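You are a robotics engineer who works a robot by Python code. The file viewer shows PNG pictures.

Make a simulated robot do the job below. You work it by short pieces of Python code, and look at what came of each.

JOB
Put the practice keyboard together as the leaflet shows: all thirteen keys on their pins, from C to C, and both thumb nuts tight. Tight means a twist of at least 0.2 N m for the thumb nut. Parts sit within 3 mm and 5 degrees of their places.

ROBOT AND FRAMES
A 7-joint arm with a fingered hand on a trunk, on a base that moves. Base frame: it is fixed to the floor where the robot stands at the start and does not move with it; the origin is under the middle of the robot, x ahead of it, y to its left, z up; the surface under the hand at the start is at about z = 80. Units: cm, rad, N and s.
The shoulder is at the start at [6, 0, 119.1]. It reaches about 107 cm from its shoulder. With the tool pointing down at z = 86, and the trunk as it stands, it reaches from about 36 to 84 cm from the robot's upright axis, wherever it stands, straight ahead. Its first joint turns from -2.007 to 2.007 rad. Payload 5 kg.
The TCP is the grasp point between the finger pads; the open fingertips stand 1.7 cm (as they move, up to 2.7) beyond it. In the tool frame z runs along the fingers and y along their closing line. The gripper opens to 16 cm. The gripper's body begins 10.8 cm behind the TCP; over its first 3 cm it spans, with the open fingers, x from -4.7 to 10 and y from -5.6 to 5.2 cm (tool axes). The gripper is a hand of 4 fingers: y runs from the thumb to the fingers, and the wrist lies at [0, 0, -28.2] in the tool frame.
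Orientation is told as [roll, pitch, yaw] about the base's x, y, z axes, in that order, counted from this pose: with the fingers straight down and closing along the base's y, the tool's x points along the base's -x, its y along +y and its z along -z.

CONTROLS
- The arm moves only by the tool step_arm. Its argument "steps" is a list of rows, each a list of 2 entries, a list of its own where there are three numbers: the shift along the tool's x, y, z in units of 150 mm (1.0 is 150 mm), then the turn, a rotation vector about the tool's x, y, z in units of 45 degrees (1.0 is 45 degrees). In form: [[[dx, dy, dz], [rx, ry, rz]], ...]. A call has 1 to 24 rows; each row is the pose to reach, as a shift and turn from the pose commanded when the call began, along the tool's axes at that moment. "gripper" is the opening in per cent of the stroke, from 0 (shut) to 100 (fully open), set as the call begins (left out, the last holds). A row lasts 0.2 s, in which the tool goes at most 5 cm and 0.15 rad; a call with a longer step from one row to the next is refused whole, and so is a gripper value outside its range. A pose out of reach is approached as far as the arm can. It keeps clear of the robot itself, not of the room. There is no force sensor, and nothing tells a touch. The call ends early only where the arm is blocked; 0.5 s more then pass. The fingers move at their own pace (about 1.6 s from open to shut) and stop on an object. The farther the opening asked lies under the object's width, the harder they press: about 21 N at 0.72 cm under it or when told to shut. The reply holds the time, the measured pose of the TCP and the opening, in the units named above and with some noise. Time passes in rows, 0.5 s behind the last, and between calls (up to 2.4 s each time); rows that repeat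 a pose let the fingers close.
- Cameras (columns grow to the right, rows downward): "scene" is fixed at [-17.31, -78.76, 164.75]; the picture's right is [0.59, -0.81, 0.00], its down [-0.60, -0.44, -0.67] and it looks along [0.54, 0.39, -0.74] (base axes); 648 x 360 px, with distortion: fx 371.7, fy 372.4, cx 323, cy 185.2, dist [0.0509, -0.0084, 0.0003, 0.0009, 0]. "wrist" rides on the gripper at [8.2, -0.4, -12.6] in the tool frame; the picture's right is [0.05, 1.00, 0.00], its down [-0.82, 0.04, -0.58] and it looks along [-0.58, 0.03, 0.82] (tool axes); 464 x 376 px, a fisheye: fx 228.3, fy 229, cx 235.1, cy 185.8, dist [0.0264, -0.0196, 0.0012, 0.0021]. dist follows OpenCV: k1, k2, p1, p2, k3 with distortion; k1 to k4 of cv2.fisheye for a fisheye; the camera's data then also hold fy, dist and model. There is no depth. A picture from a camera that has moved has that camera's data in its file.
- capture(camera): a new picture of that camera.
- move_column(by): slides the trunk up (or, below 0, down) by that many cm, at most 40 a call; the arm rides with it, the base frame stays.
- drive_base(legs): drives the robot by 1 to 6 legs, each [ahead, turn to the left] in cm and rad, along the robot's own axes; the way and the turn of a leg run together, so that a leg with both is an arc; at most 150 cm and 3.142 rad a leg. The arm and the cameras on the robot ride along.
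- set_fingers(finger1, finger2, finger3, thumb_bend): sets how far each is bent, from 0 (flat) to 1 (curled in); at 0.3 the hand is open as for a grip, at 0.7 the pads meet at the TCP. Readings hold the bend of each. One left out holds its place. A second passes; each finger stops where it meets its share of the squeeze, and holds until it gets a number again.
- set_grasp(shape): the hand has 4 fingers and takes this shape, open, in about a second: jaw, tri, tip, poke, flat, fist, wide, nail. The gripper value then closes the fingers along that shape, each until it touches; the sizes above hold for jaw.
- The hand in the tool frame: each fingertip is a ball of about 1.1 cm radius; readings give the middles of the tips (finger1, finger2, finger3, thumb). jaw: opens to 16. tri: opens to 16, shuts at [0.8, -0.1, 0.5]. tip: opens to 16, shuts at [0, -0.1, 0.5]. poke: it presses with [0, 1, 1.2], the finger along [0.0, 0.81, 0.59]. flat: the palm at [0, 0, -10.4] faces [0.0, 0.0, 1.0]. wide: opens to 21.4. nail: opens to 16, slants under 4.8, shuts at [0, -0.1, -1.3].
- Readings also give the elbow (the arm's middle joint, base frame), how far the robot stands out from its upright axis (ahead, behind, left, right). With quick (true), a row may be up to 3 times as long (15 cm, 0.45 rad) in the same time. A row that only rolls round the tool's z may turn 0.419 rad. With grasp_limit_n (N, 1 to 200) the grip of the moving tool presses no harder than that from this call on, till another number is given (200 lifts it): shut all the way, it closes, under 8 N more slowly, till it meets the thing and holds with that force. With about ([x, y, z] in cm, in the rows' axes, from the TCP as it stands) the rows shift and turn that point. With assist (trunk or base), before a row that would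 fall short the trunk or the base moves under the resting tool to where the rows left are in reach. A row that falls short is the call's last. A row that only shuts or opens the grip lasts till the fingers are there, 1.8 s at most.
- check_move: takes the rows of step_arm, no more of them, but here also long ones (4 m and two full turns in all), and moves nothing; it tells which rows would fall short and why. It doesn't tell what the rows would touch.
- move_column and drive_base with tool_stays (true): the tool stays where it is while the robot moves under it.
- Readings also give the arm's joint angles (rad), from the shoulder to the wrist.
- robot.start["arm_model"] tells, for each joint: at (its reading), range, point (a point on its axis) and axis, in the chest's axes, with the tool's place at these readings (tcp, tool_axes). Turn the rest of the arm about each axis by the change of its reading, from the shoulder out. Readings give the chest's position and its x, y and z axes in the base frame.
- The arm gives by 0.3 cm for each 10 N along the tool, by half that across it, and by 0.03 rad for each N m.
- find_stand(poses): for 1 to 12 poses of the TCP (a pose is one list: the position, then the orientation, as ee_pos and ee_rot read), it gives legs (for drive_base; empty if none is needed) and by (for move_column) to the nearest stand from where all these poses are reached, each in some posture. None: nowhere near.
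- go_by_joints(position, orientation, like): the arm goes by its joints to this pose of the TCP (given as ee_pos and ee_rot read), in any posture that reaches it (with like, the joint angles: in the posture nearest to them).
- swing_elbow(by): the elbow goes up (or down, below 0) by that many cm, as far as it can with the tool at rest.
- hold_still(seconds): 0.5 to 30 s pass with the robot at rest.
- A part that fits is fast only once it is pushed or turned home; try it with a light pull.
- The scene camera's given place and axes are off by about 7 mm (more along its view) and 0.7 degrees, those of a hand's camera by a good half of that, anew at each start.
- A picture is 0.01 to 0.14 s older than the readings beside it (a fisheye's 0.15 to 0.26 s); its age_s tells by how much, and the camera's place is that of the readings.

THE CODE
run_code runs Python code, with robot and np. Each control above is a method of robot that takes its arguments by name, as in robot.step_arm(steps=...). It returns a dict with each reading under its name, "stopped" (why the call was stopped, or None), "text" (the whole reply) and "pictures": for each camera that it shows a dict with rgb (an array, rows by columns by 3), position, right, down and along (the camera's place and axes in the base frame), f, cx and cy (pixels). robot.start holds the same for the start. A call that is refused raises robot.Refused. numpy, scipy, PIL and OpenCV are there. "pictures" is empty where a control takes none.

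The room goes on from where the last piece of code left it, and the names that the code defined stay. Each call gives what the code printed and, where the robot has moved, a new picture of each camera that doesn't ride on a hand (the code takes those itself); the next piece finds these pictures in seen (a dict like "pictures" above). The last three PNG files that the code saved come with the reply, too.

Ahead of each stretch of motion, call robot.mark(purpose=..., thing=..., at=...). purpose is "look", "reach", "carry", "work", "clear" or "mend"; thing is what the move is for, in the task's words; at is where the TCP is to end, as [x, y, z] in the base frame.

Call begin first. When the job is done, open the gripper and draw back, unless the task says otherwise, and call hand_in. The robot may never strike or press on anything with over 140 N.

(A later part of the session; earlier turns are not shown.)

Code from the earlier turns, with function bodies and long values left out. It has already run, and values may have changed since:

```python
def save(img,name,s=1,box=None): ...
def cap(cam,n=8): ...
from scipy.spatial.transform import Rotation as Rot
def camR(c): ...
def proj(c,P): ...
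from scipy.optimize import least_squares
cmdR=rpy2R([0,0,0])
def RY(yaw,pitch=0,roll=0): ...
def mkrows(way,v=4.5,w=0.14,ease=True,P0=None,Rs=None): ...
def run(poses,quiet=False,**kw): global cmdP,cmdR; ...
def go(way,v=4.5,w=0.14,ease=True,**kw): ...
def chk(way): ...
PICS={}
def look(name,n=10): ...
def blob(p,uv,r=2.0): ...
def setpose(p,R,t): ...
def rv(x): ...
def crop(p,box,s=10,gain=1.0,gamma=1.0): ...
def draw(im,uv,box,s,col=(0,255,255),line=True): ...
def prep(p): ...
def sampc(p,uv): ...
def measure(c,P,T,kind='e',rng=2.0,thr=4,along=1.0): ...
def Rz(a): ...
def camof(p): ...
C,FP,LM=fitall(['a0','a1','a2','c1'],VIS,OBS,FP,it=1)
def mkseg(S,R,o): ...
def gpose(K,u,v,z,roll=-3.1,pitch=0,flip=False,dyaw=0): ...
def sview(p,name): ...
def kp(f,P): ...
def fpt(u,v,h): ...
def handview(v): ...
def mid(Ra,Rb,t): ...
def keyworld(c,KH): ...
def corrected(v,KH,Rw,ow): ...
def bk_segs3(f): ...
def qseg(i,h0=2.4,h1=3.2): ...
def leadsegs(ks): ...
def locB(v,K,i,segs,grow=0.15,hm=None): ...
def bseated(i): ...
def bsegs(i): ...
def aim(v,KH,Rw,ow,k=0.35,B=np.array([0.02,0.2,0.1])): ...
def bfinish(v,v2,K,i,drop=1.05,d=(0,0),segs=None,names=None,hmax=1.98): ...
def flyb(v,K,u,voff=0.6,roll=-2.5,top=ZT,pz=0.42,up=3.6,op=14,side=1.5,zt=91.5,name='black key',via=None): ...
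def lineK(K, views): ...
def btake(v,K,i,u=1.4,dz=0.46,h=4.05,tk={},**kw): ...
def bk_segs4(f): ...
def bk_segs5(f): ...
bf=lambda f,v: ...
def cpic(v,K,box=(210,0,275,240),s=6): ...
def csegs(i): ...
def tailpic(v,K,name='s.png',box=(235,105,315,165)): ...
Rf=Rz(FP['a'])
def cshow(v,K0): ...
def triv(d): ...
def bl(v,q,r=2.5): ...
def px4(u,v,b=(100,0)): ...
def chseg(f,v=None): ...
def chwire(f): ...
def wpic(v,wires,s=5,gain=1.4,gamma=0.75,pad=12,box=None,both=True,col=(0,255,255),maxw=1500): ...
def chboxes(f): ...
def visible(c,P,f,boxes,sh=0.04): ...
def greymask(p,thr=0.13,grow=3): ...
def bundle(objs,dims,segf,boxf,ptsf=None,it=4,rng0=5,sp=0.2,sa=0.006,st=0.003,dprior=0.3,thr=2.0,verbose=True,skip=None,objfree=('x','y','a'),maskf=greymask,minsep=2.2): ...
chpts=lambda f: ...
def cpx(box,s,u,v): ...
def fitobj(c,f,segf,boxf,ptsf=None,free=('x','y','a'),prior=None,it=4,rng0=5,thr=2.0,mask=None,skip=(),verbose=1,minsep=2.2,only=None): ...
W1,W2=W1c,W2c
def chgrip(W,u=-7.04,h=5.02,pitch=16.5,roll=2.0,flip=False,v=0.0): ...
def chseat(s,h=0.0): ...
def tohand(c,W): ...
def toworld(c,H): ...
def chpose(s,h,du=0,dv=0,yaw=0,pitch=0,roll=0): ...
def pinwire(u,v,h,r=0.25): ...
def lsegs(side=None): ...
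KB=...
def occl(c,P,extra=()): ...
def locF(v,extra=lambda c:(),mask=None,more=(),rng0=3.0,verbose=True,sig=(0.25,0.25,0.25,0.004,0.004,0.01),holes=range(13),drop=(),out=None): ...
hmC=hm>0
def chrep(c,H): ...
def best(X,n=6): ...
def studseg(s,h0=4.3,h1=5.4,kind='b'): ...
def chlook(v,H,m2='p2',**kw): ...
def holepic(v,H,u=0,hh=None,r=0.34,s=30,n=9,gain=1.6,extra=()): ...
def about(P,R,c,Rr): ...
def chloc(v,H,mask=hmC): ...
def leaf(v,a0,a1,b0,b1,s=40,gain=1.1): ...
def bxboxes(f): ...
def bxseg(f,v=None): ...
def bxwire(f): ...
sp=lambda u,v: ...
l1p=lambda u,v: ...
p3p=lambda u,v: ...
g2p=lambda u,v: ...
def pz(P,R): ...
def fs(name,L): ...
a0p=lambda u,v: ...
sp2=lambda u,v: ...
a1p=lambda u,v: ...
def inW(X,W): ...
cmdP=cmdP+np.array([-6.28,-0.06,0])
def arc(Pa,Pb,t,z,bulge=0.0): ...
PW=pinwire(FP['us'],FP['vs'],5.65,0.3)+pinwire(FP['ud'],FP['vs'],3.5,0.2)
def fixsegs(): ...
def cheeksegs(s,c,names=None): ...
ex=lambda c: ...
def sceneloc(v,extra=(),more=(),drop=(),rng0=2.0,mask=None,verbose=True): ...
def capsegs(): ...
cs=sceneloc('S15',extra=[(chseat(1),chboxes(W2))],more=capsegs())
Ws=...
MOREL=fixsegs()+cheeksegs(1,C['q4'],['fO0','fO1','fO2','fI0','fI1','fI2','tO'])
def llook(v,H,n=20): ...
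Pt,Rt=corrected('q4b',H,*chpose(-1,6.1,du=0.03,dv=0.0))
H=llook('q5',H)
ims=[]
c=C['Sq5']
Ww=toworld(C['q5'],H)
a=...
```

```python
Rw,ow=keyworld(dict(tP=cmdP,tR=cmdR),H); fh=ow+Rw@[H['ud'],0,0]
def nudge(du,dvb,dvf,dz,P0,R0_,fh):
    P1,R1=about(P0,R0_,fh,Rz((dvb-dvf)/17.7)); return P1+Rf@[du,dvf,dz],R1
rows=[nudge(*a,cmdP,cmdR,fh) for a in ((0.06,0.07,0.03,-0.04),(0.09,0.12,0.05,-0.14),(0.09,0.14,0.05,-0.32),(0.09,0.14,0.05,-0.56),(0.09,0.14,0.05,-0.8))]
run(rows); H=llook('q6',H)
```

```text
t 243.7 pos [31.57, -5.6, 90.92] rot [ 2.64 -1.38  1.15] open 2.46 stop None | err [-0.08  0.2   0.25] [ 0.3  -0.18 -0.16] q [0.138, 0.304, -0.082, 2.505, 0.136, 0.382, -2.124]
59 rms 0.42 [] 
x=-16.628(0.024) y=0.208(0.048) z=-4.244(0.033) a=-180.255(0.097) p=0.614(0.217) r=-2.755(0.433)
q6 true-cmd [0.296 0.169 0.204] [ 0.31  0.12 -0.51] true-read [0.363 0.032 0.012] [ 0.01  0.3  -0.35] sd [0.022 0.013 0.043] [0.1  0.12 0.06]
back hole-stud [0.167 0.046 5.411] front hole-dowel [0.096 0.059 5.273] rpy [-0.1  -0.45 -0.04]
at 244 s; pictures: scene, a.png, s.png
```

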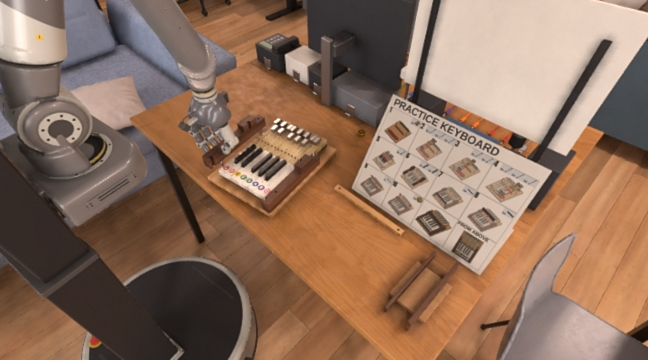

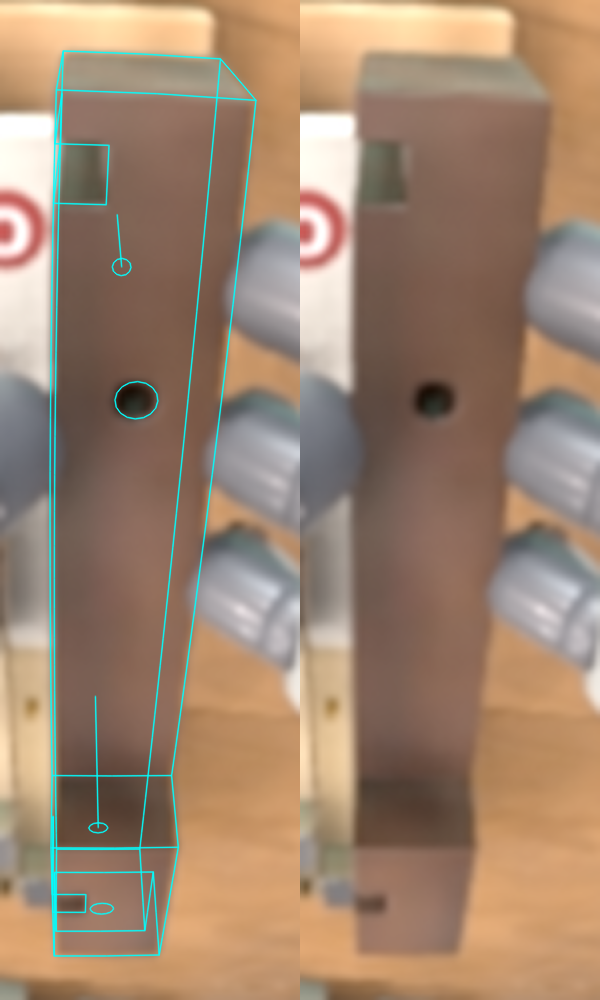

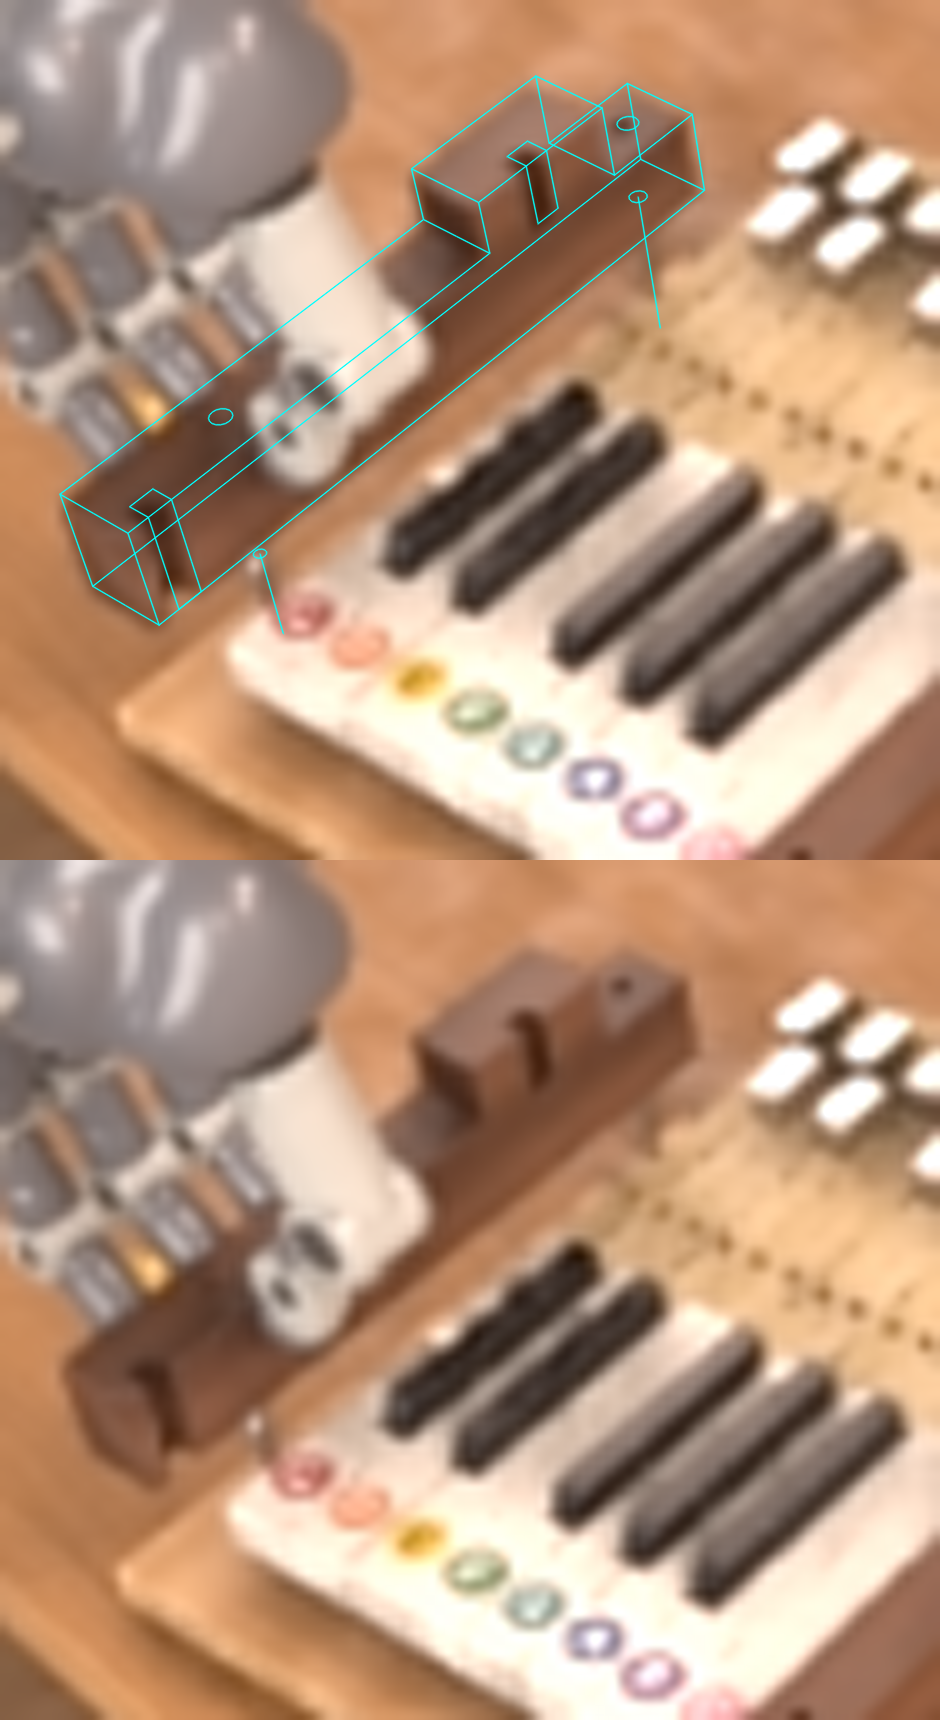

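```python
Rw,ow=keyworld(dict(tP=cmdP,tR=cmdR),H); fh=ow+Rw@[H['ud'],0,0]
go([nudge(-0.1,-0.03,-0.02,-0.4,cmdP,cmdR,fh),nudge(-0.1,-0.03,-0.02,-2.7,cmdP,cmdR,fh)],v=[0.25,0.42],ease=False)
H=llook('q7',H)
```

```text
t 245.6 pos [31.46, -5.65, 88.01] rot [ 2.58 -1.66  1.15] open 2.5 stop None | err [-0.09  0.17  0.04] [ 0.25 -0.47 -0.13] q [0.185, 0.386, -0.033, 2.506, 0.199, 0.278, -2.136]
63 rms 0.52 [] 
x=-16.685(0.024) y=0.234(0.050) z=-3.889(0.033) a=-180.405(0.105) p=-0.158(0.230) r=-2.441(0.423)
q7 true-cmd [0.469 0.255 0.229] [ 0.04  0.36 -0.46] true-read [0.547 0.127 0.2  ] [-0.21  0.83 -0.33] sd [0.02  0.014 0.067] [0.16 0.14 0.07]
back hole-stud [0.278 0.057 3.017] front hole-dowel [0.208 0.119 2.718] rpy [-0.05 -0.97 -0.2 ]
at 246 s; pictures: scene, a.png, s.png
```

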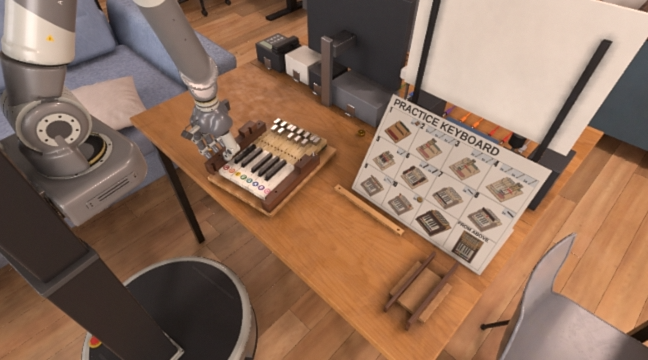

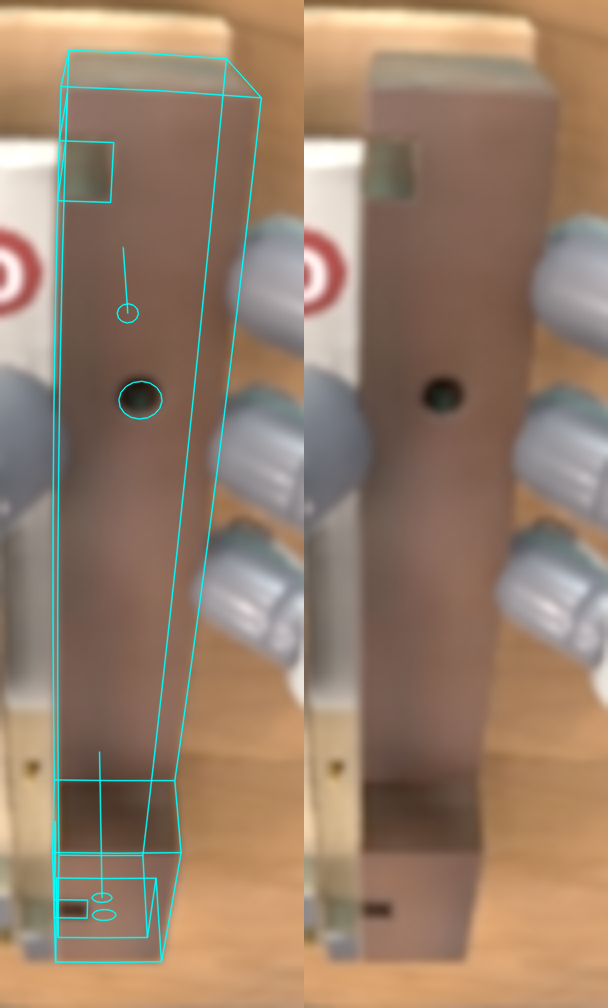

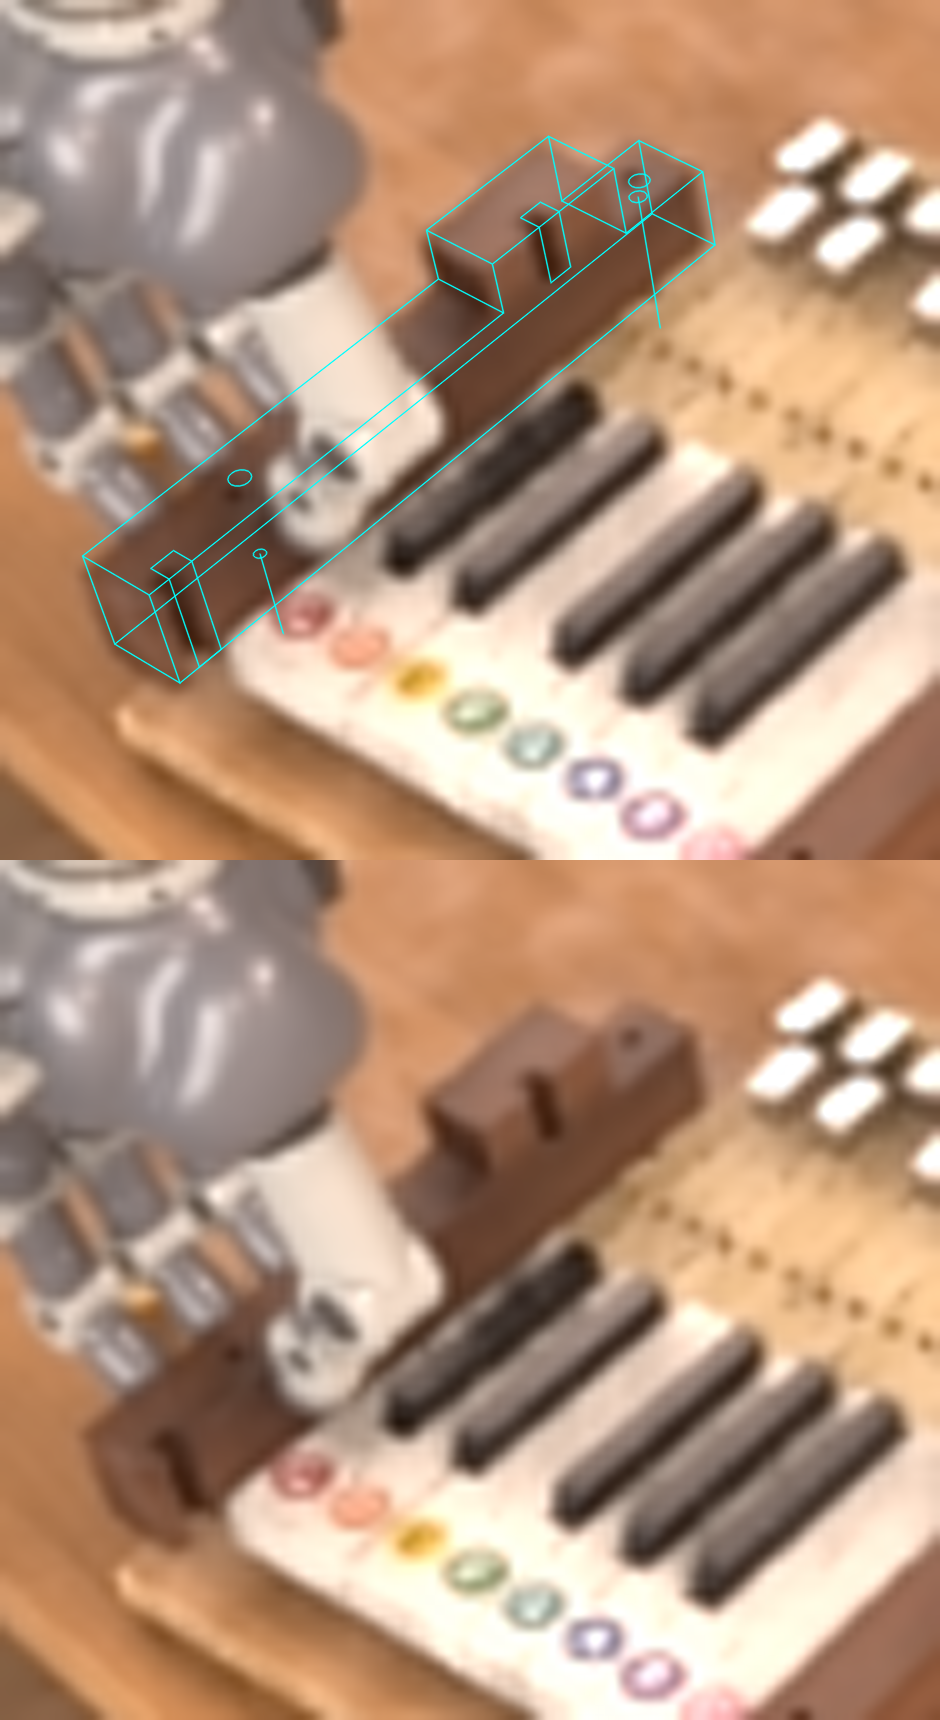

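```python
Rw,ow=keyworld(dict(tP=cmdP,tR=cmdR),H); ctr=ow+Rw@[-16.7,0,2.0]
P1,R1=about(cmdP,cmdR,ctr,Rf@rv([0,np.radians(1.3),0])@Rf.T); P1=P1+Rf@[-0.1,-0.03,0]
go([(P1+[0,0,-0.2],R1),(P1+[0,0,-1.3],R1)],v=[0.15,0.4],ease=False)
H=llook('q8',H)
```

```text
t 247.0 pos [31.54, -5.65, 86.81] rot [ 2.58 -0.57  1.2 ] open 2.51 stop None | err [0.04 0.2  0.14] [ 0.24 -0.68 -0.08] q [0.182, 0.435, -0.033, 2.485, 0.194, 0.267, -2.126]
66 rms 0.59 [] 
x=-16.727(0.024) y=0.241(0.049) z=-3.784(0.036) a=-180.472(0.101) p=-0.738(0.234) r=-2.286(0.401)
q8 true-cmd [0.366 0.169 0.143] [ 0.12 -0.47 -0.13] true-read [0.275 0.053 0.059] [-0.12  0.21 -0.06] sd [0.017 0.012 0.05 ] [0.12 0.1  0.05]
back hole-stud [0.128 0.03  1.6  ] front hole-dowel [0.059 0.02  1.268] rpy [ 0.18 -1.07  0.03]
at 247 s; pictures: scene, a.png, s.png
```

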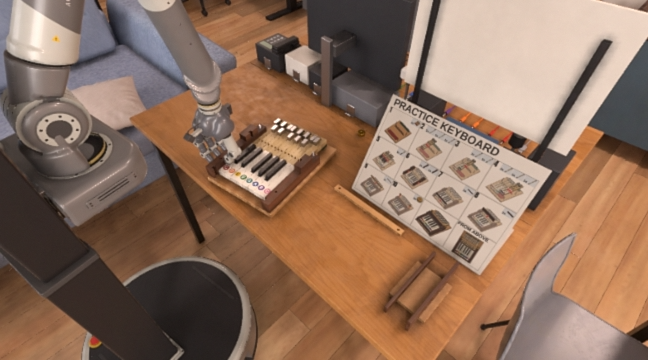

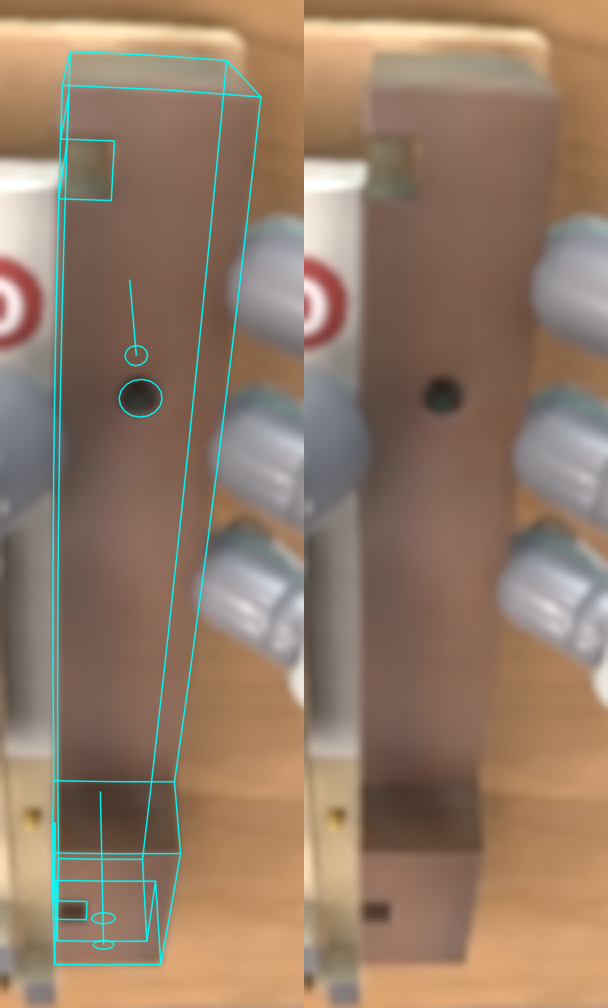

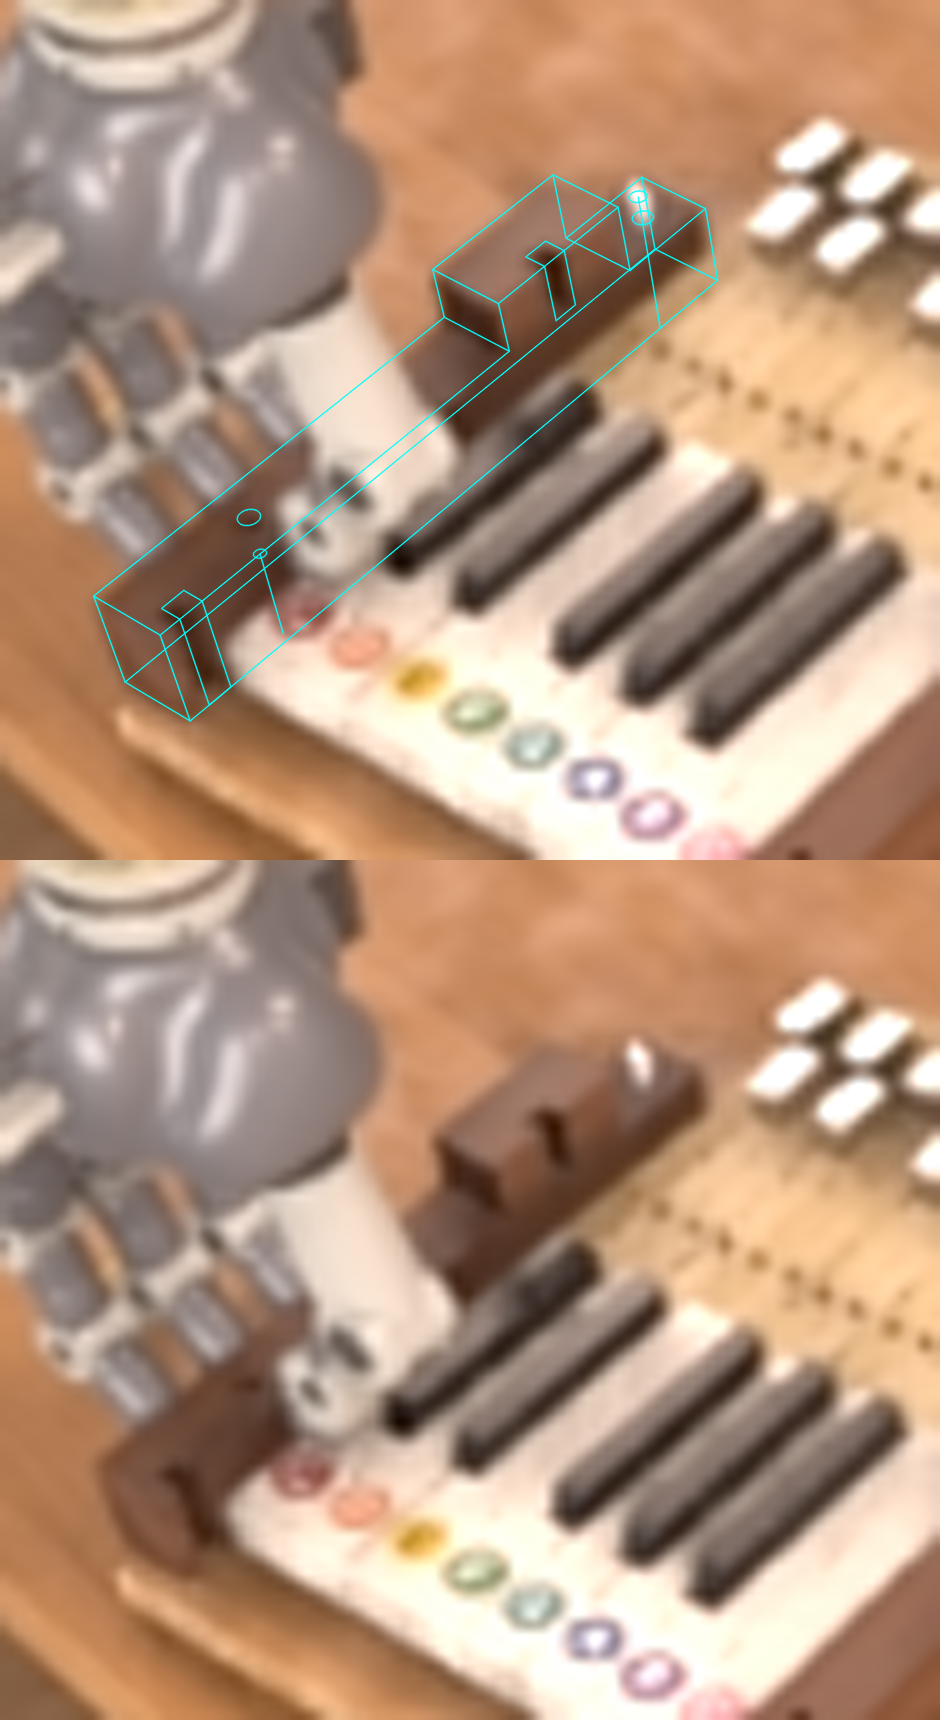

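```python
robot.mark(purpose='clear',thing='left cheek',at=list(map(float,cmdP+[0,0,3.5])))
P0=cmdP.copy()
run([(P0,cmdR),(P0+[0,0,0.1],cmdR),(P0+[0,0,0.7],cmdR),(P0+[0,0,2.0],cmdR),(P0+[0,0,3.5],cmdR)],gripper=24)
p=look('q9',16); prep(p)
c=locF('q9',extra=lambda c:[(chseat(-1),chboxes(W1))],mask=hmC|greymask(p)&(np.arange(464)[None,:]>240),rng0=4,drop=['bRb','bRm','bRf','bBr'],more=MOREL,sig=(0.5,0.4,0.2,0.002,0.002,0.01),verbose=False)
WL=fitobj(c,chseat(-1),chseg,chboxes,chpts,free=('x','y','z','a','p','r'),prior=dict(z=1.0,r=0.01),verbose=2,rng0=5,mask=hmC)
print(np.round(Rf.T@(kp(WL,[0,0,0])-fpt(FP['us'],FP['vs'],0)),2),np.round(Rf.T@(kp(WL,[WL['ud'],0,0])-fpt(FP['ud'],FP['vs'],0)),2))
im=crop(c,(0,0,464,320),3)
for w in chwire(chseat(-1))+PW: draw(im,proj(c,w),np.array([0,0]),3)
save(im,'w.png')
ps=cap('scene',30); sview(ps,'Sq9'); save(wpic('Sq9',chwire(chseat(-1))+chwire(chseat(1)),8,1.2,0.85),'s.png')
```

```text
t 249.4 pos [31.36, -5.63, 90.25] rot [2.58 0.17 1.15] open 3.93 stop None | err [-0.14  0.22  0.08] [ 0.23  0.07 -0.14] q [0.098, 0.337, -0.122, 2.485, 0.15, 0.4, -2.143]
q9 true-cmd [0.344 0.174 0.159] [ 0.33  0.39 -0.34] true-read [ 0.382 -0.051  0.114] [ 0.1   0.33 -0.2 ] sd [0.015 0.013 0.04 ] [0.09 0.09 0.05]
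60 rms 0.78 [[0.21, -0.12]] tB -0.2(4) tF 0.4(4) tF0 0.4(2) tO 0.1(6) s0 0.2(2) s1 -0.2(2) sD 0.2(2) bF 2.3(4) vFO 2.0(2) v2I 0.2(1) v2O -0.1(1) f0 -0.1(2) f1 0.0(2) fD -0.3(2) w1 -0.6(1) fI0 -0.2(4) fO0 -0.1(3) fI1 0.1(5) fO1 -0.2(5) fI2 0.1(4) fO2 -0.1(2)
x=48.427(0.063) y=-5.416(0.055) z=81.609(0.049) a=0.711(0.117) p=1.179(0.415) r=0.257(0.507)
[-0.06  0.04  0.08] [-0.13  0.01  0.45]
at 249 s; pictures: scene, w.png, s.png
```

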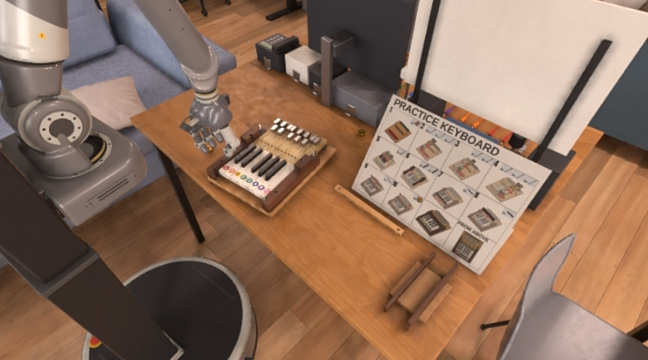

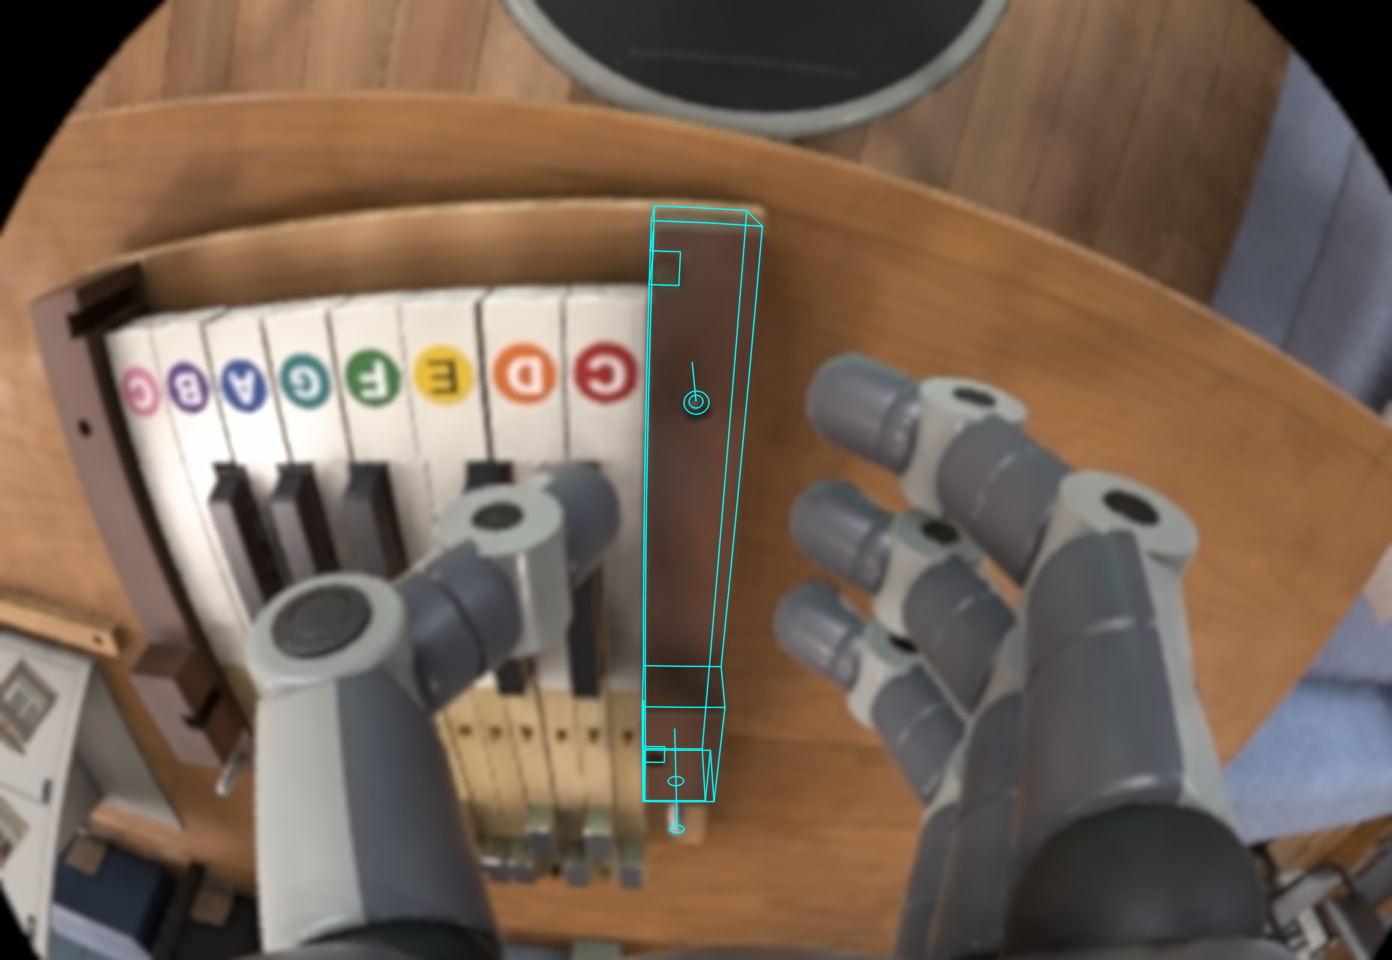

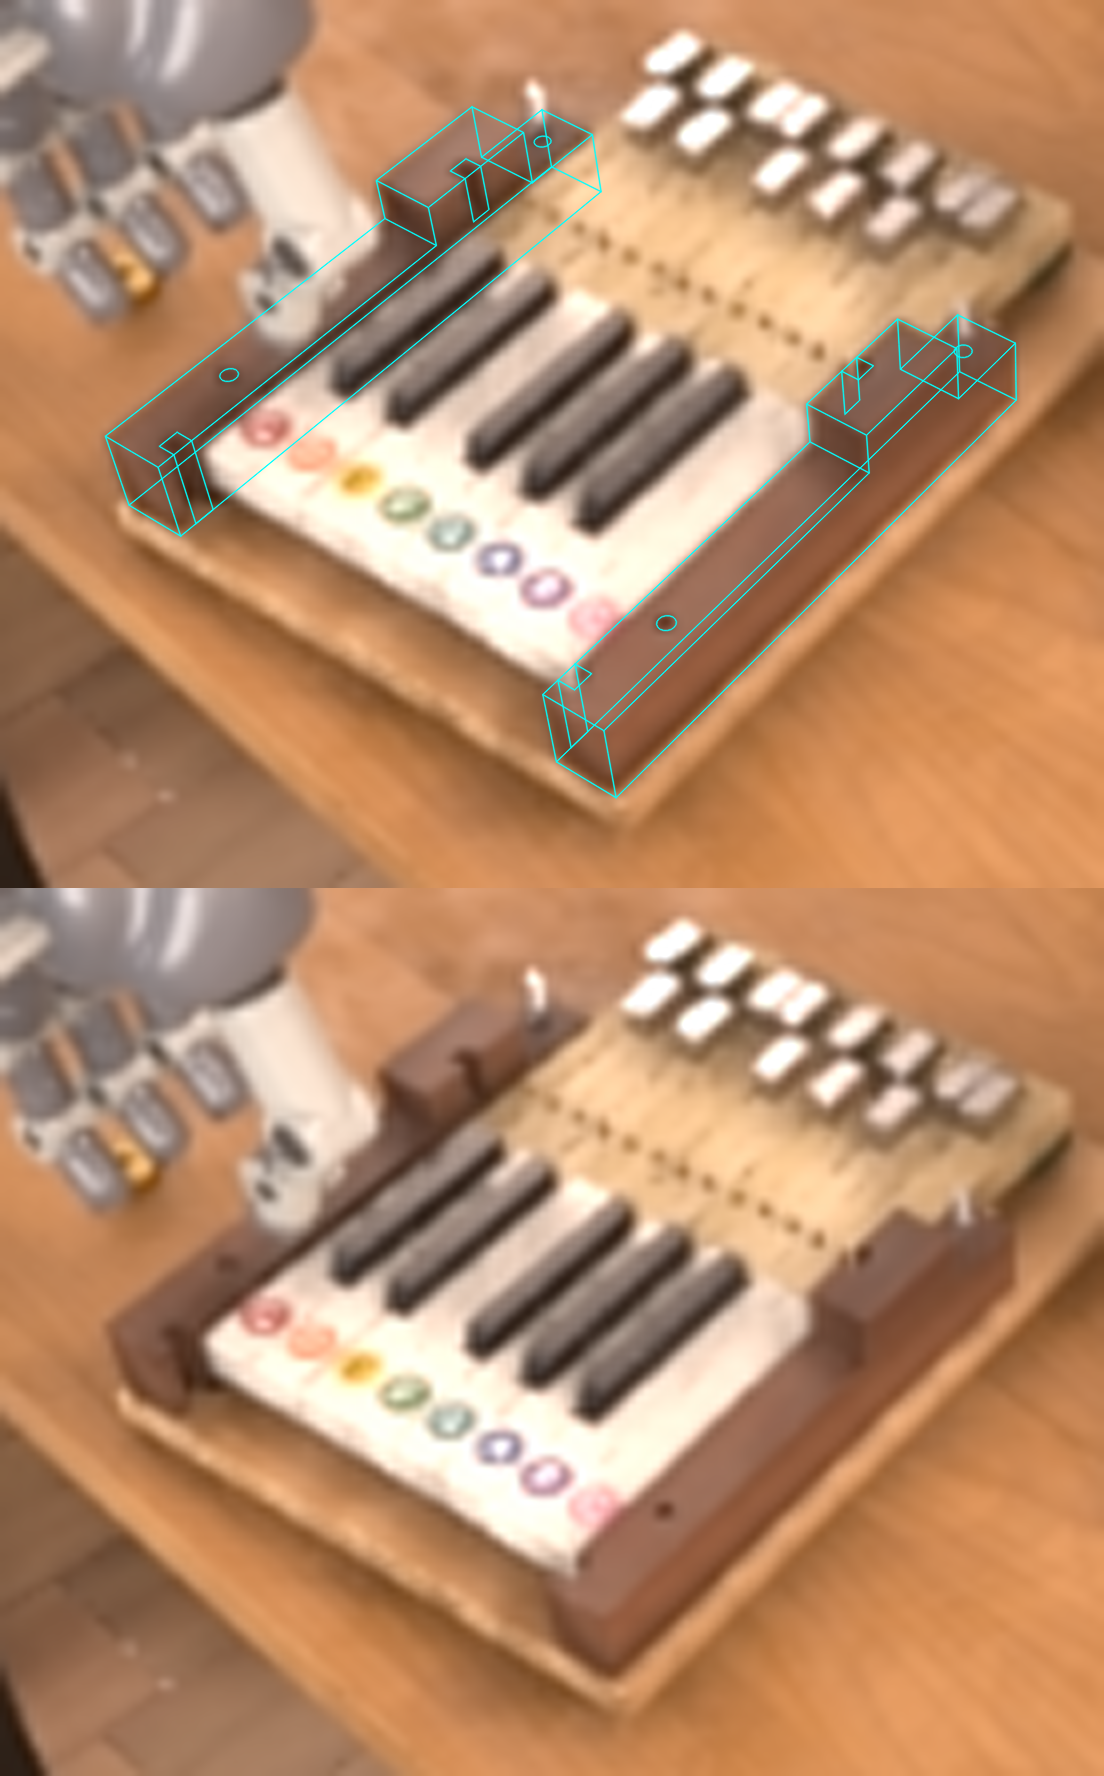

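```python
SL=dict(x=30.85,y=-70.35,z=80.35,a=np.radians(-7.9),L=20.2,t=0.7,H=2.35,p=0,r=0); NB=dict(x=30.3,y=-76.3,z=80.3,a=np.radians(-7.9),L=20.2,t=0.7,H=4.45,p=0,r=0)
Pg,Rg=gpose(SL,-0.3,0.1,SL['z']+SL['H']+0.4,roll=-3.0); Pg=Pg-[0.3,0.1,0]
Ph=Pg+[0,0,2.8]; Pa=cmdP.copy()
def Ryaw(y,t): return RY(y)@mid(RY(1.3).T@cmdR,RY(172.1).T@Rg,t)
way=[(Pa+[0.6,-3,1.0],Ryaw(352,0.05)),(np.array([33.5,-22,91.5]),Ryaw(298,0.3)),(np.array([33.5,-45,91]),Ryaw(234,0.7)),(Ph+[0.3,2.5,2.6],Ryaw(177,1)),(Ph+[0,0,1.2],Rg),(Ph,Rg)]
rows=mkrows(way,[3,4.4,4.4,4.4,2.5,1.6],0.146); print(len(rows))
chk(way+[(Pg,Rg)])
fs('slip place',[(fpt(-18.17,0,4.6),RY(270.6)@rv([np.radians(-3),0,0])),(fpt(-18.17,0,8.0),RY(270.6)@rv([np.radians(-3),0,0]))])
chk([(fpt(-18.17,0,9.0)-[0.3,0.2,0],RY(270.6)@rv([np.radians(-3),0,0])),(fpt(-18.17,0,6.5)-[0.3,0.2,0],RY(270.6)@rv([np.radians(-3),0,0])),(fpt(-18.17,0,4.6)-[0.3,0.2,0],RY(270.6)@rv([np.radians(-3),0,0]))])
```

```text
25
would fall short: row 9 (row 9: joint 7 at its end (1 is at the shoulder); short by 3.9 cm and 2.845 rad; another posture of the arm reaches the last pose; with assist the robot looks for a place from which the rows are in reach)
fingertips at the last pose, as now bent (base frame): [[32.5, -73.5, 82.5], [29.5, -73.1, 82.6], [26.6, -72.6, 82.6], [30.4, -67.0, 82.5]]
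slip place | legs: []
by: 0.0
every row is in reach
fingertips at the last pose, as now bent (base frame): [[29.7, -13.5, 85.7], [29.7, -16.5, 85.8], [29.6, -19.5, 85.8], [23.5, -16.6, 85.6]]
at 249 s; pictures: scene
```

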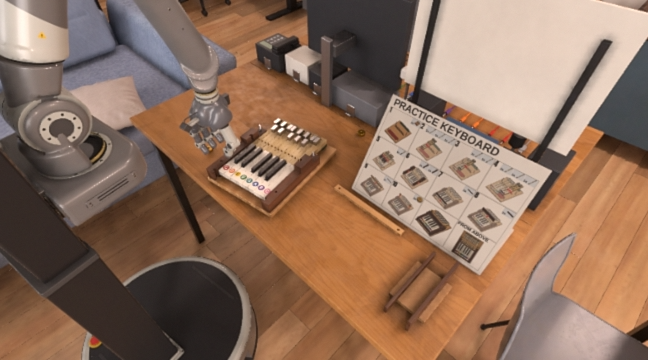

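```python
def relc(poses):
    out=[]; prev=np.zeros(3)
    for p_,R_ in poses:
        r=Rot.from_matrix(cmdR.T@R_).as_rotvec(); n=np.linalg.norm(r)
        if n>1e-6:
            alt=r*(n-2*np.pi)/n
            if np.linalg.norm(alt-prev)<np.linalg.norm(r-prev): r=alt
        prev=r; out.append([list(map(float,cmdR.T@(p_-cmdP)/15)),list(map(float,r/(np.pi/4)))])
    return out
def chk(way):
    Ps=mkrows(way,v=12,w=0.4,ease=False)
    t=robot.check_move(steps=relc(Ps))['text']; print(t); return t.startswith('every')
if chk(way+[(Pg,Rg)]):
    robot.mark(purpose='reach',thing='key slip',at=list(map(float,Pg)))
    run(rows,gripper=16)
    p=look('r1',14); prep(p); C['r1']=camof(p)
    save(wpic('r1',bxwire(SL)+bxwire(NB),4,1.3,0.8),'a.png'); save(p['rgb'],'w.png',3)
```

```text
every row is in reach
fingertips at the last pose, as now bent (base frame): [[32.5, -73.5, 82.5], [29.5, -73.1, 82.6], [26.6, -72.6, 82.6], [30.4, -67.0, 82.5]]
t 255.4 pos [29.83, -70.13, 85.91] rot [  2.81  -0.23 172.  ] open 2.41 stop None | err [-0.44  0.18  0.01] [ 0.22  0.2  -0.1 ] q [0.855, 1.405, -0.915, 0.75, 0.517, 1.461, -0.162]
at 255 s; pictures: scene, a.png, w.png
```

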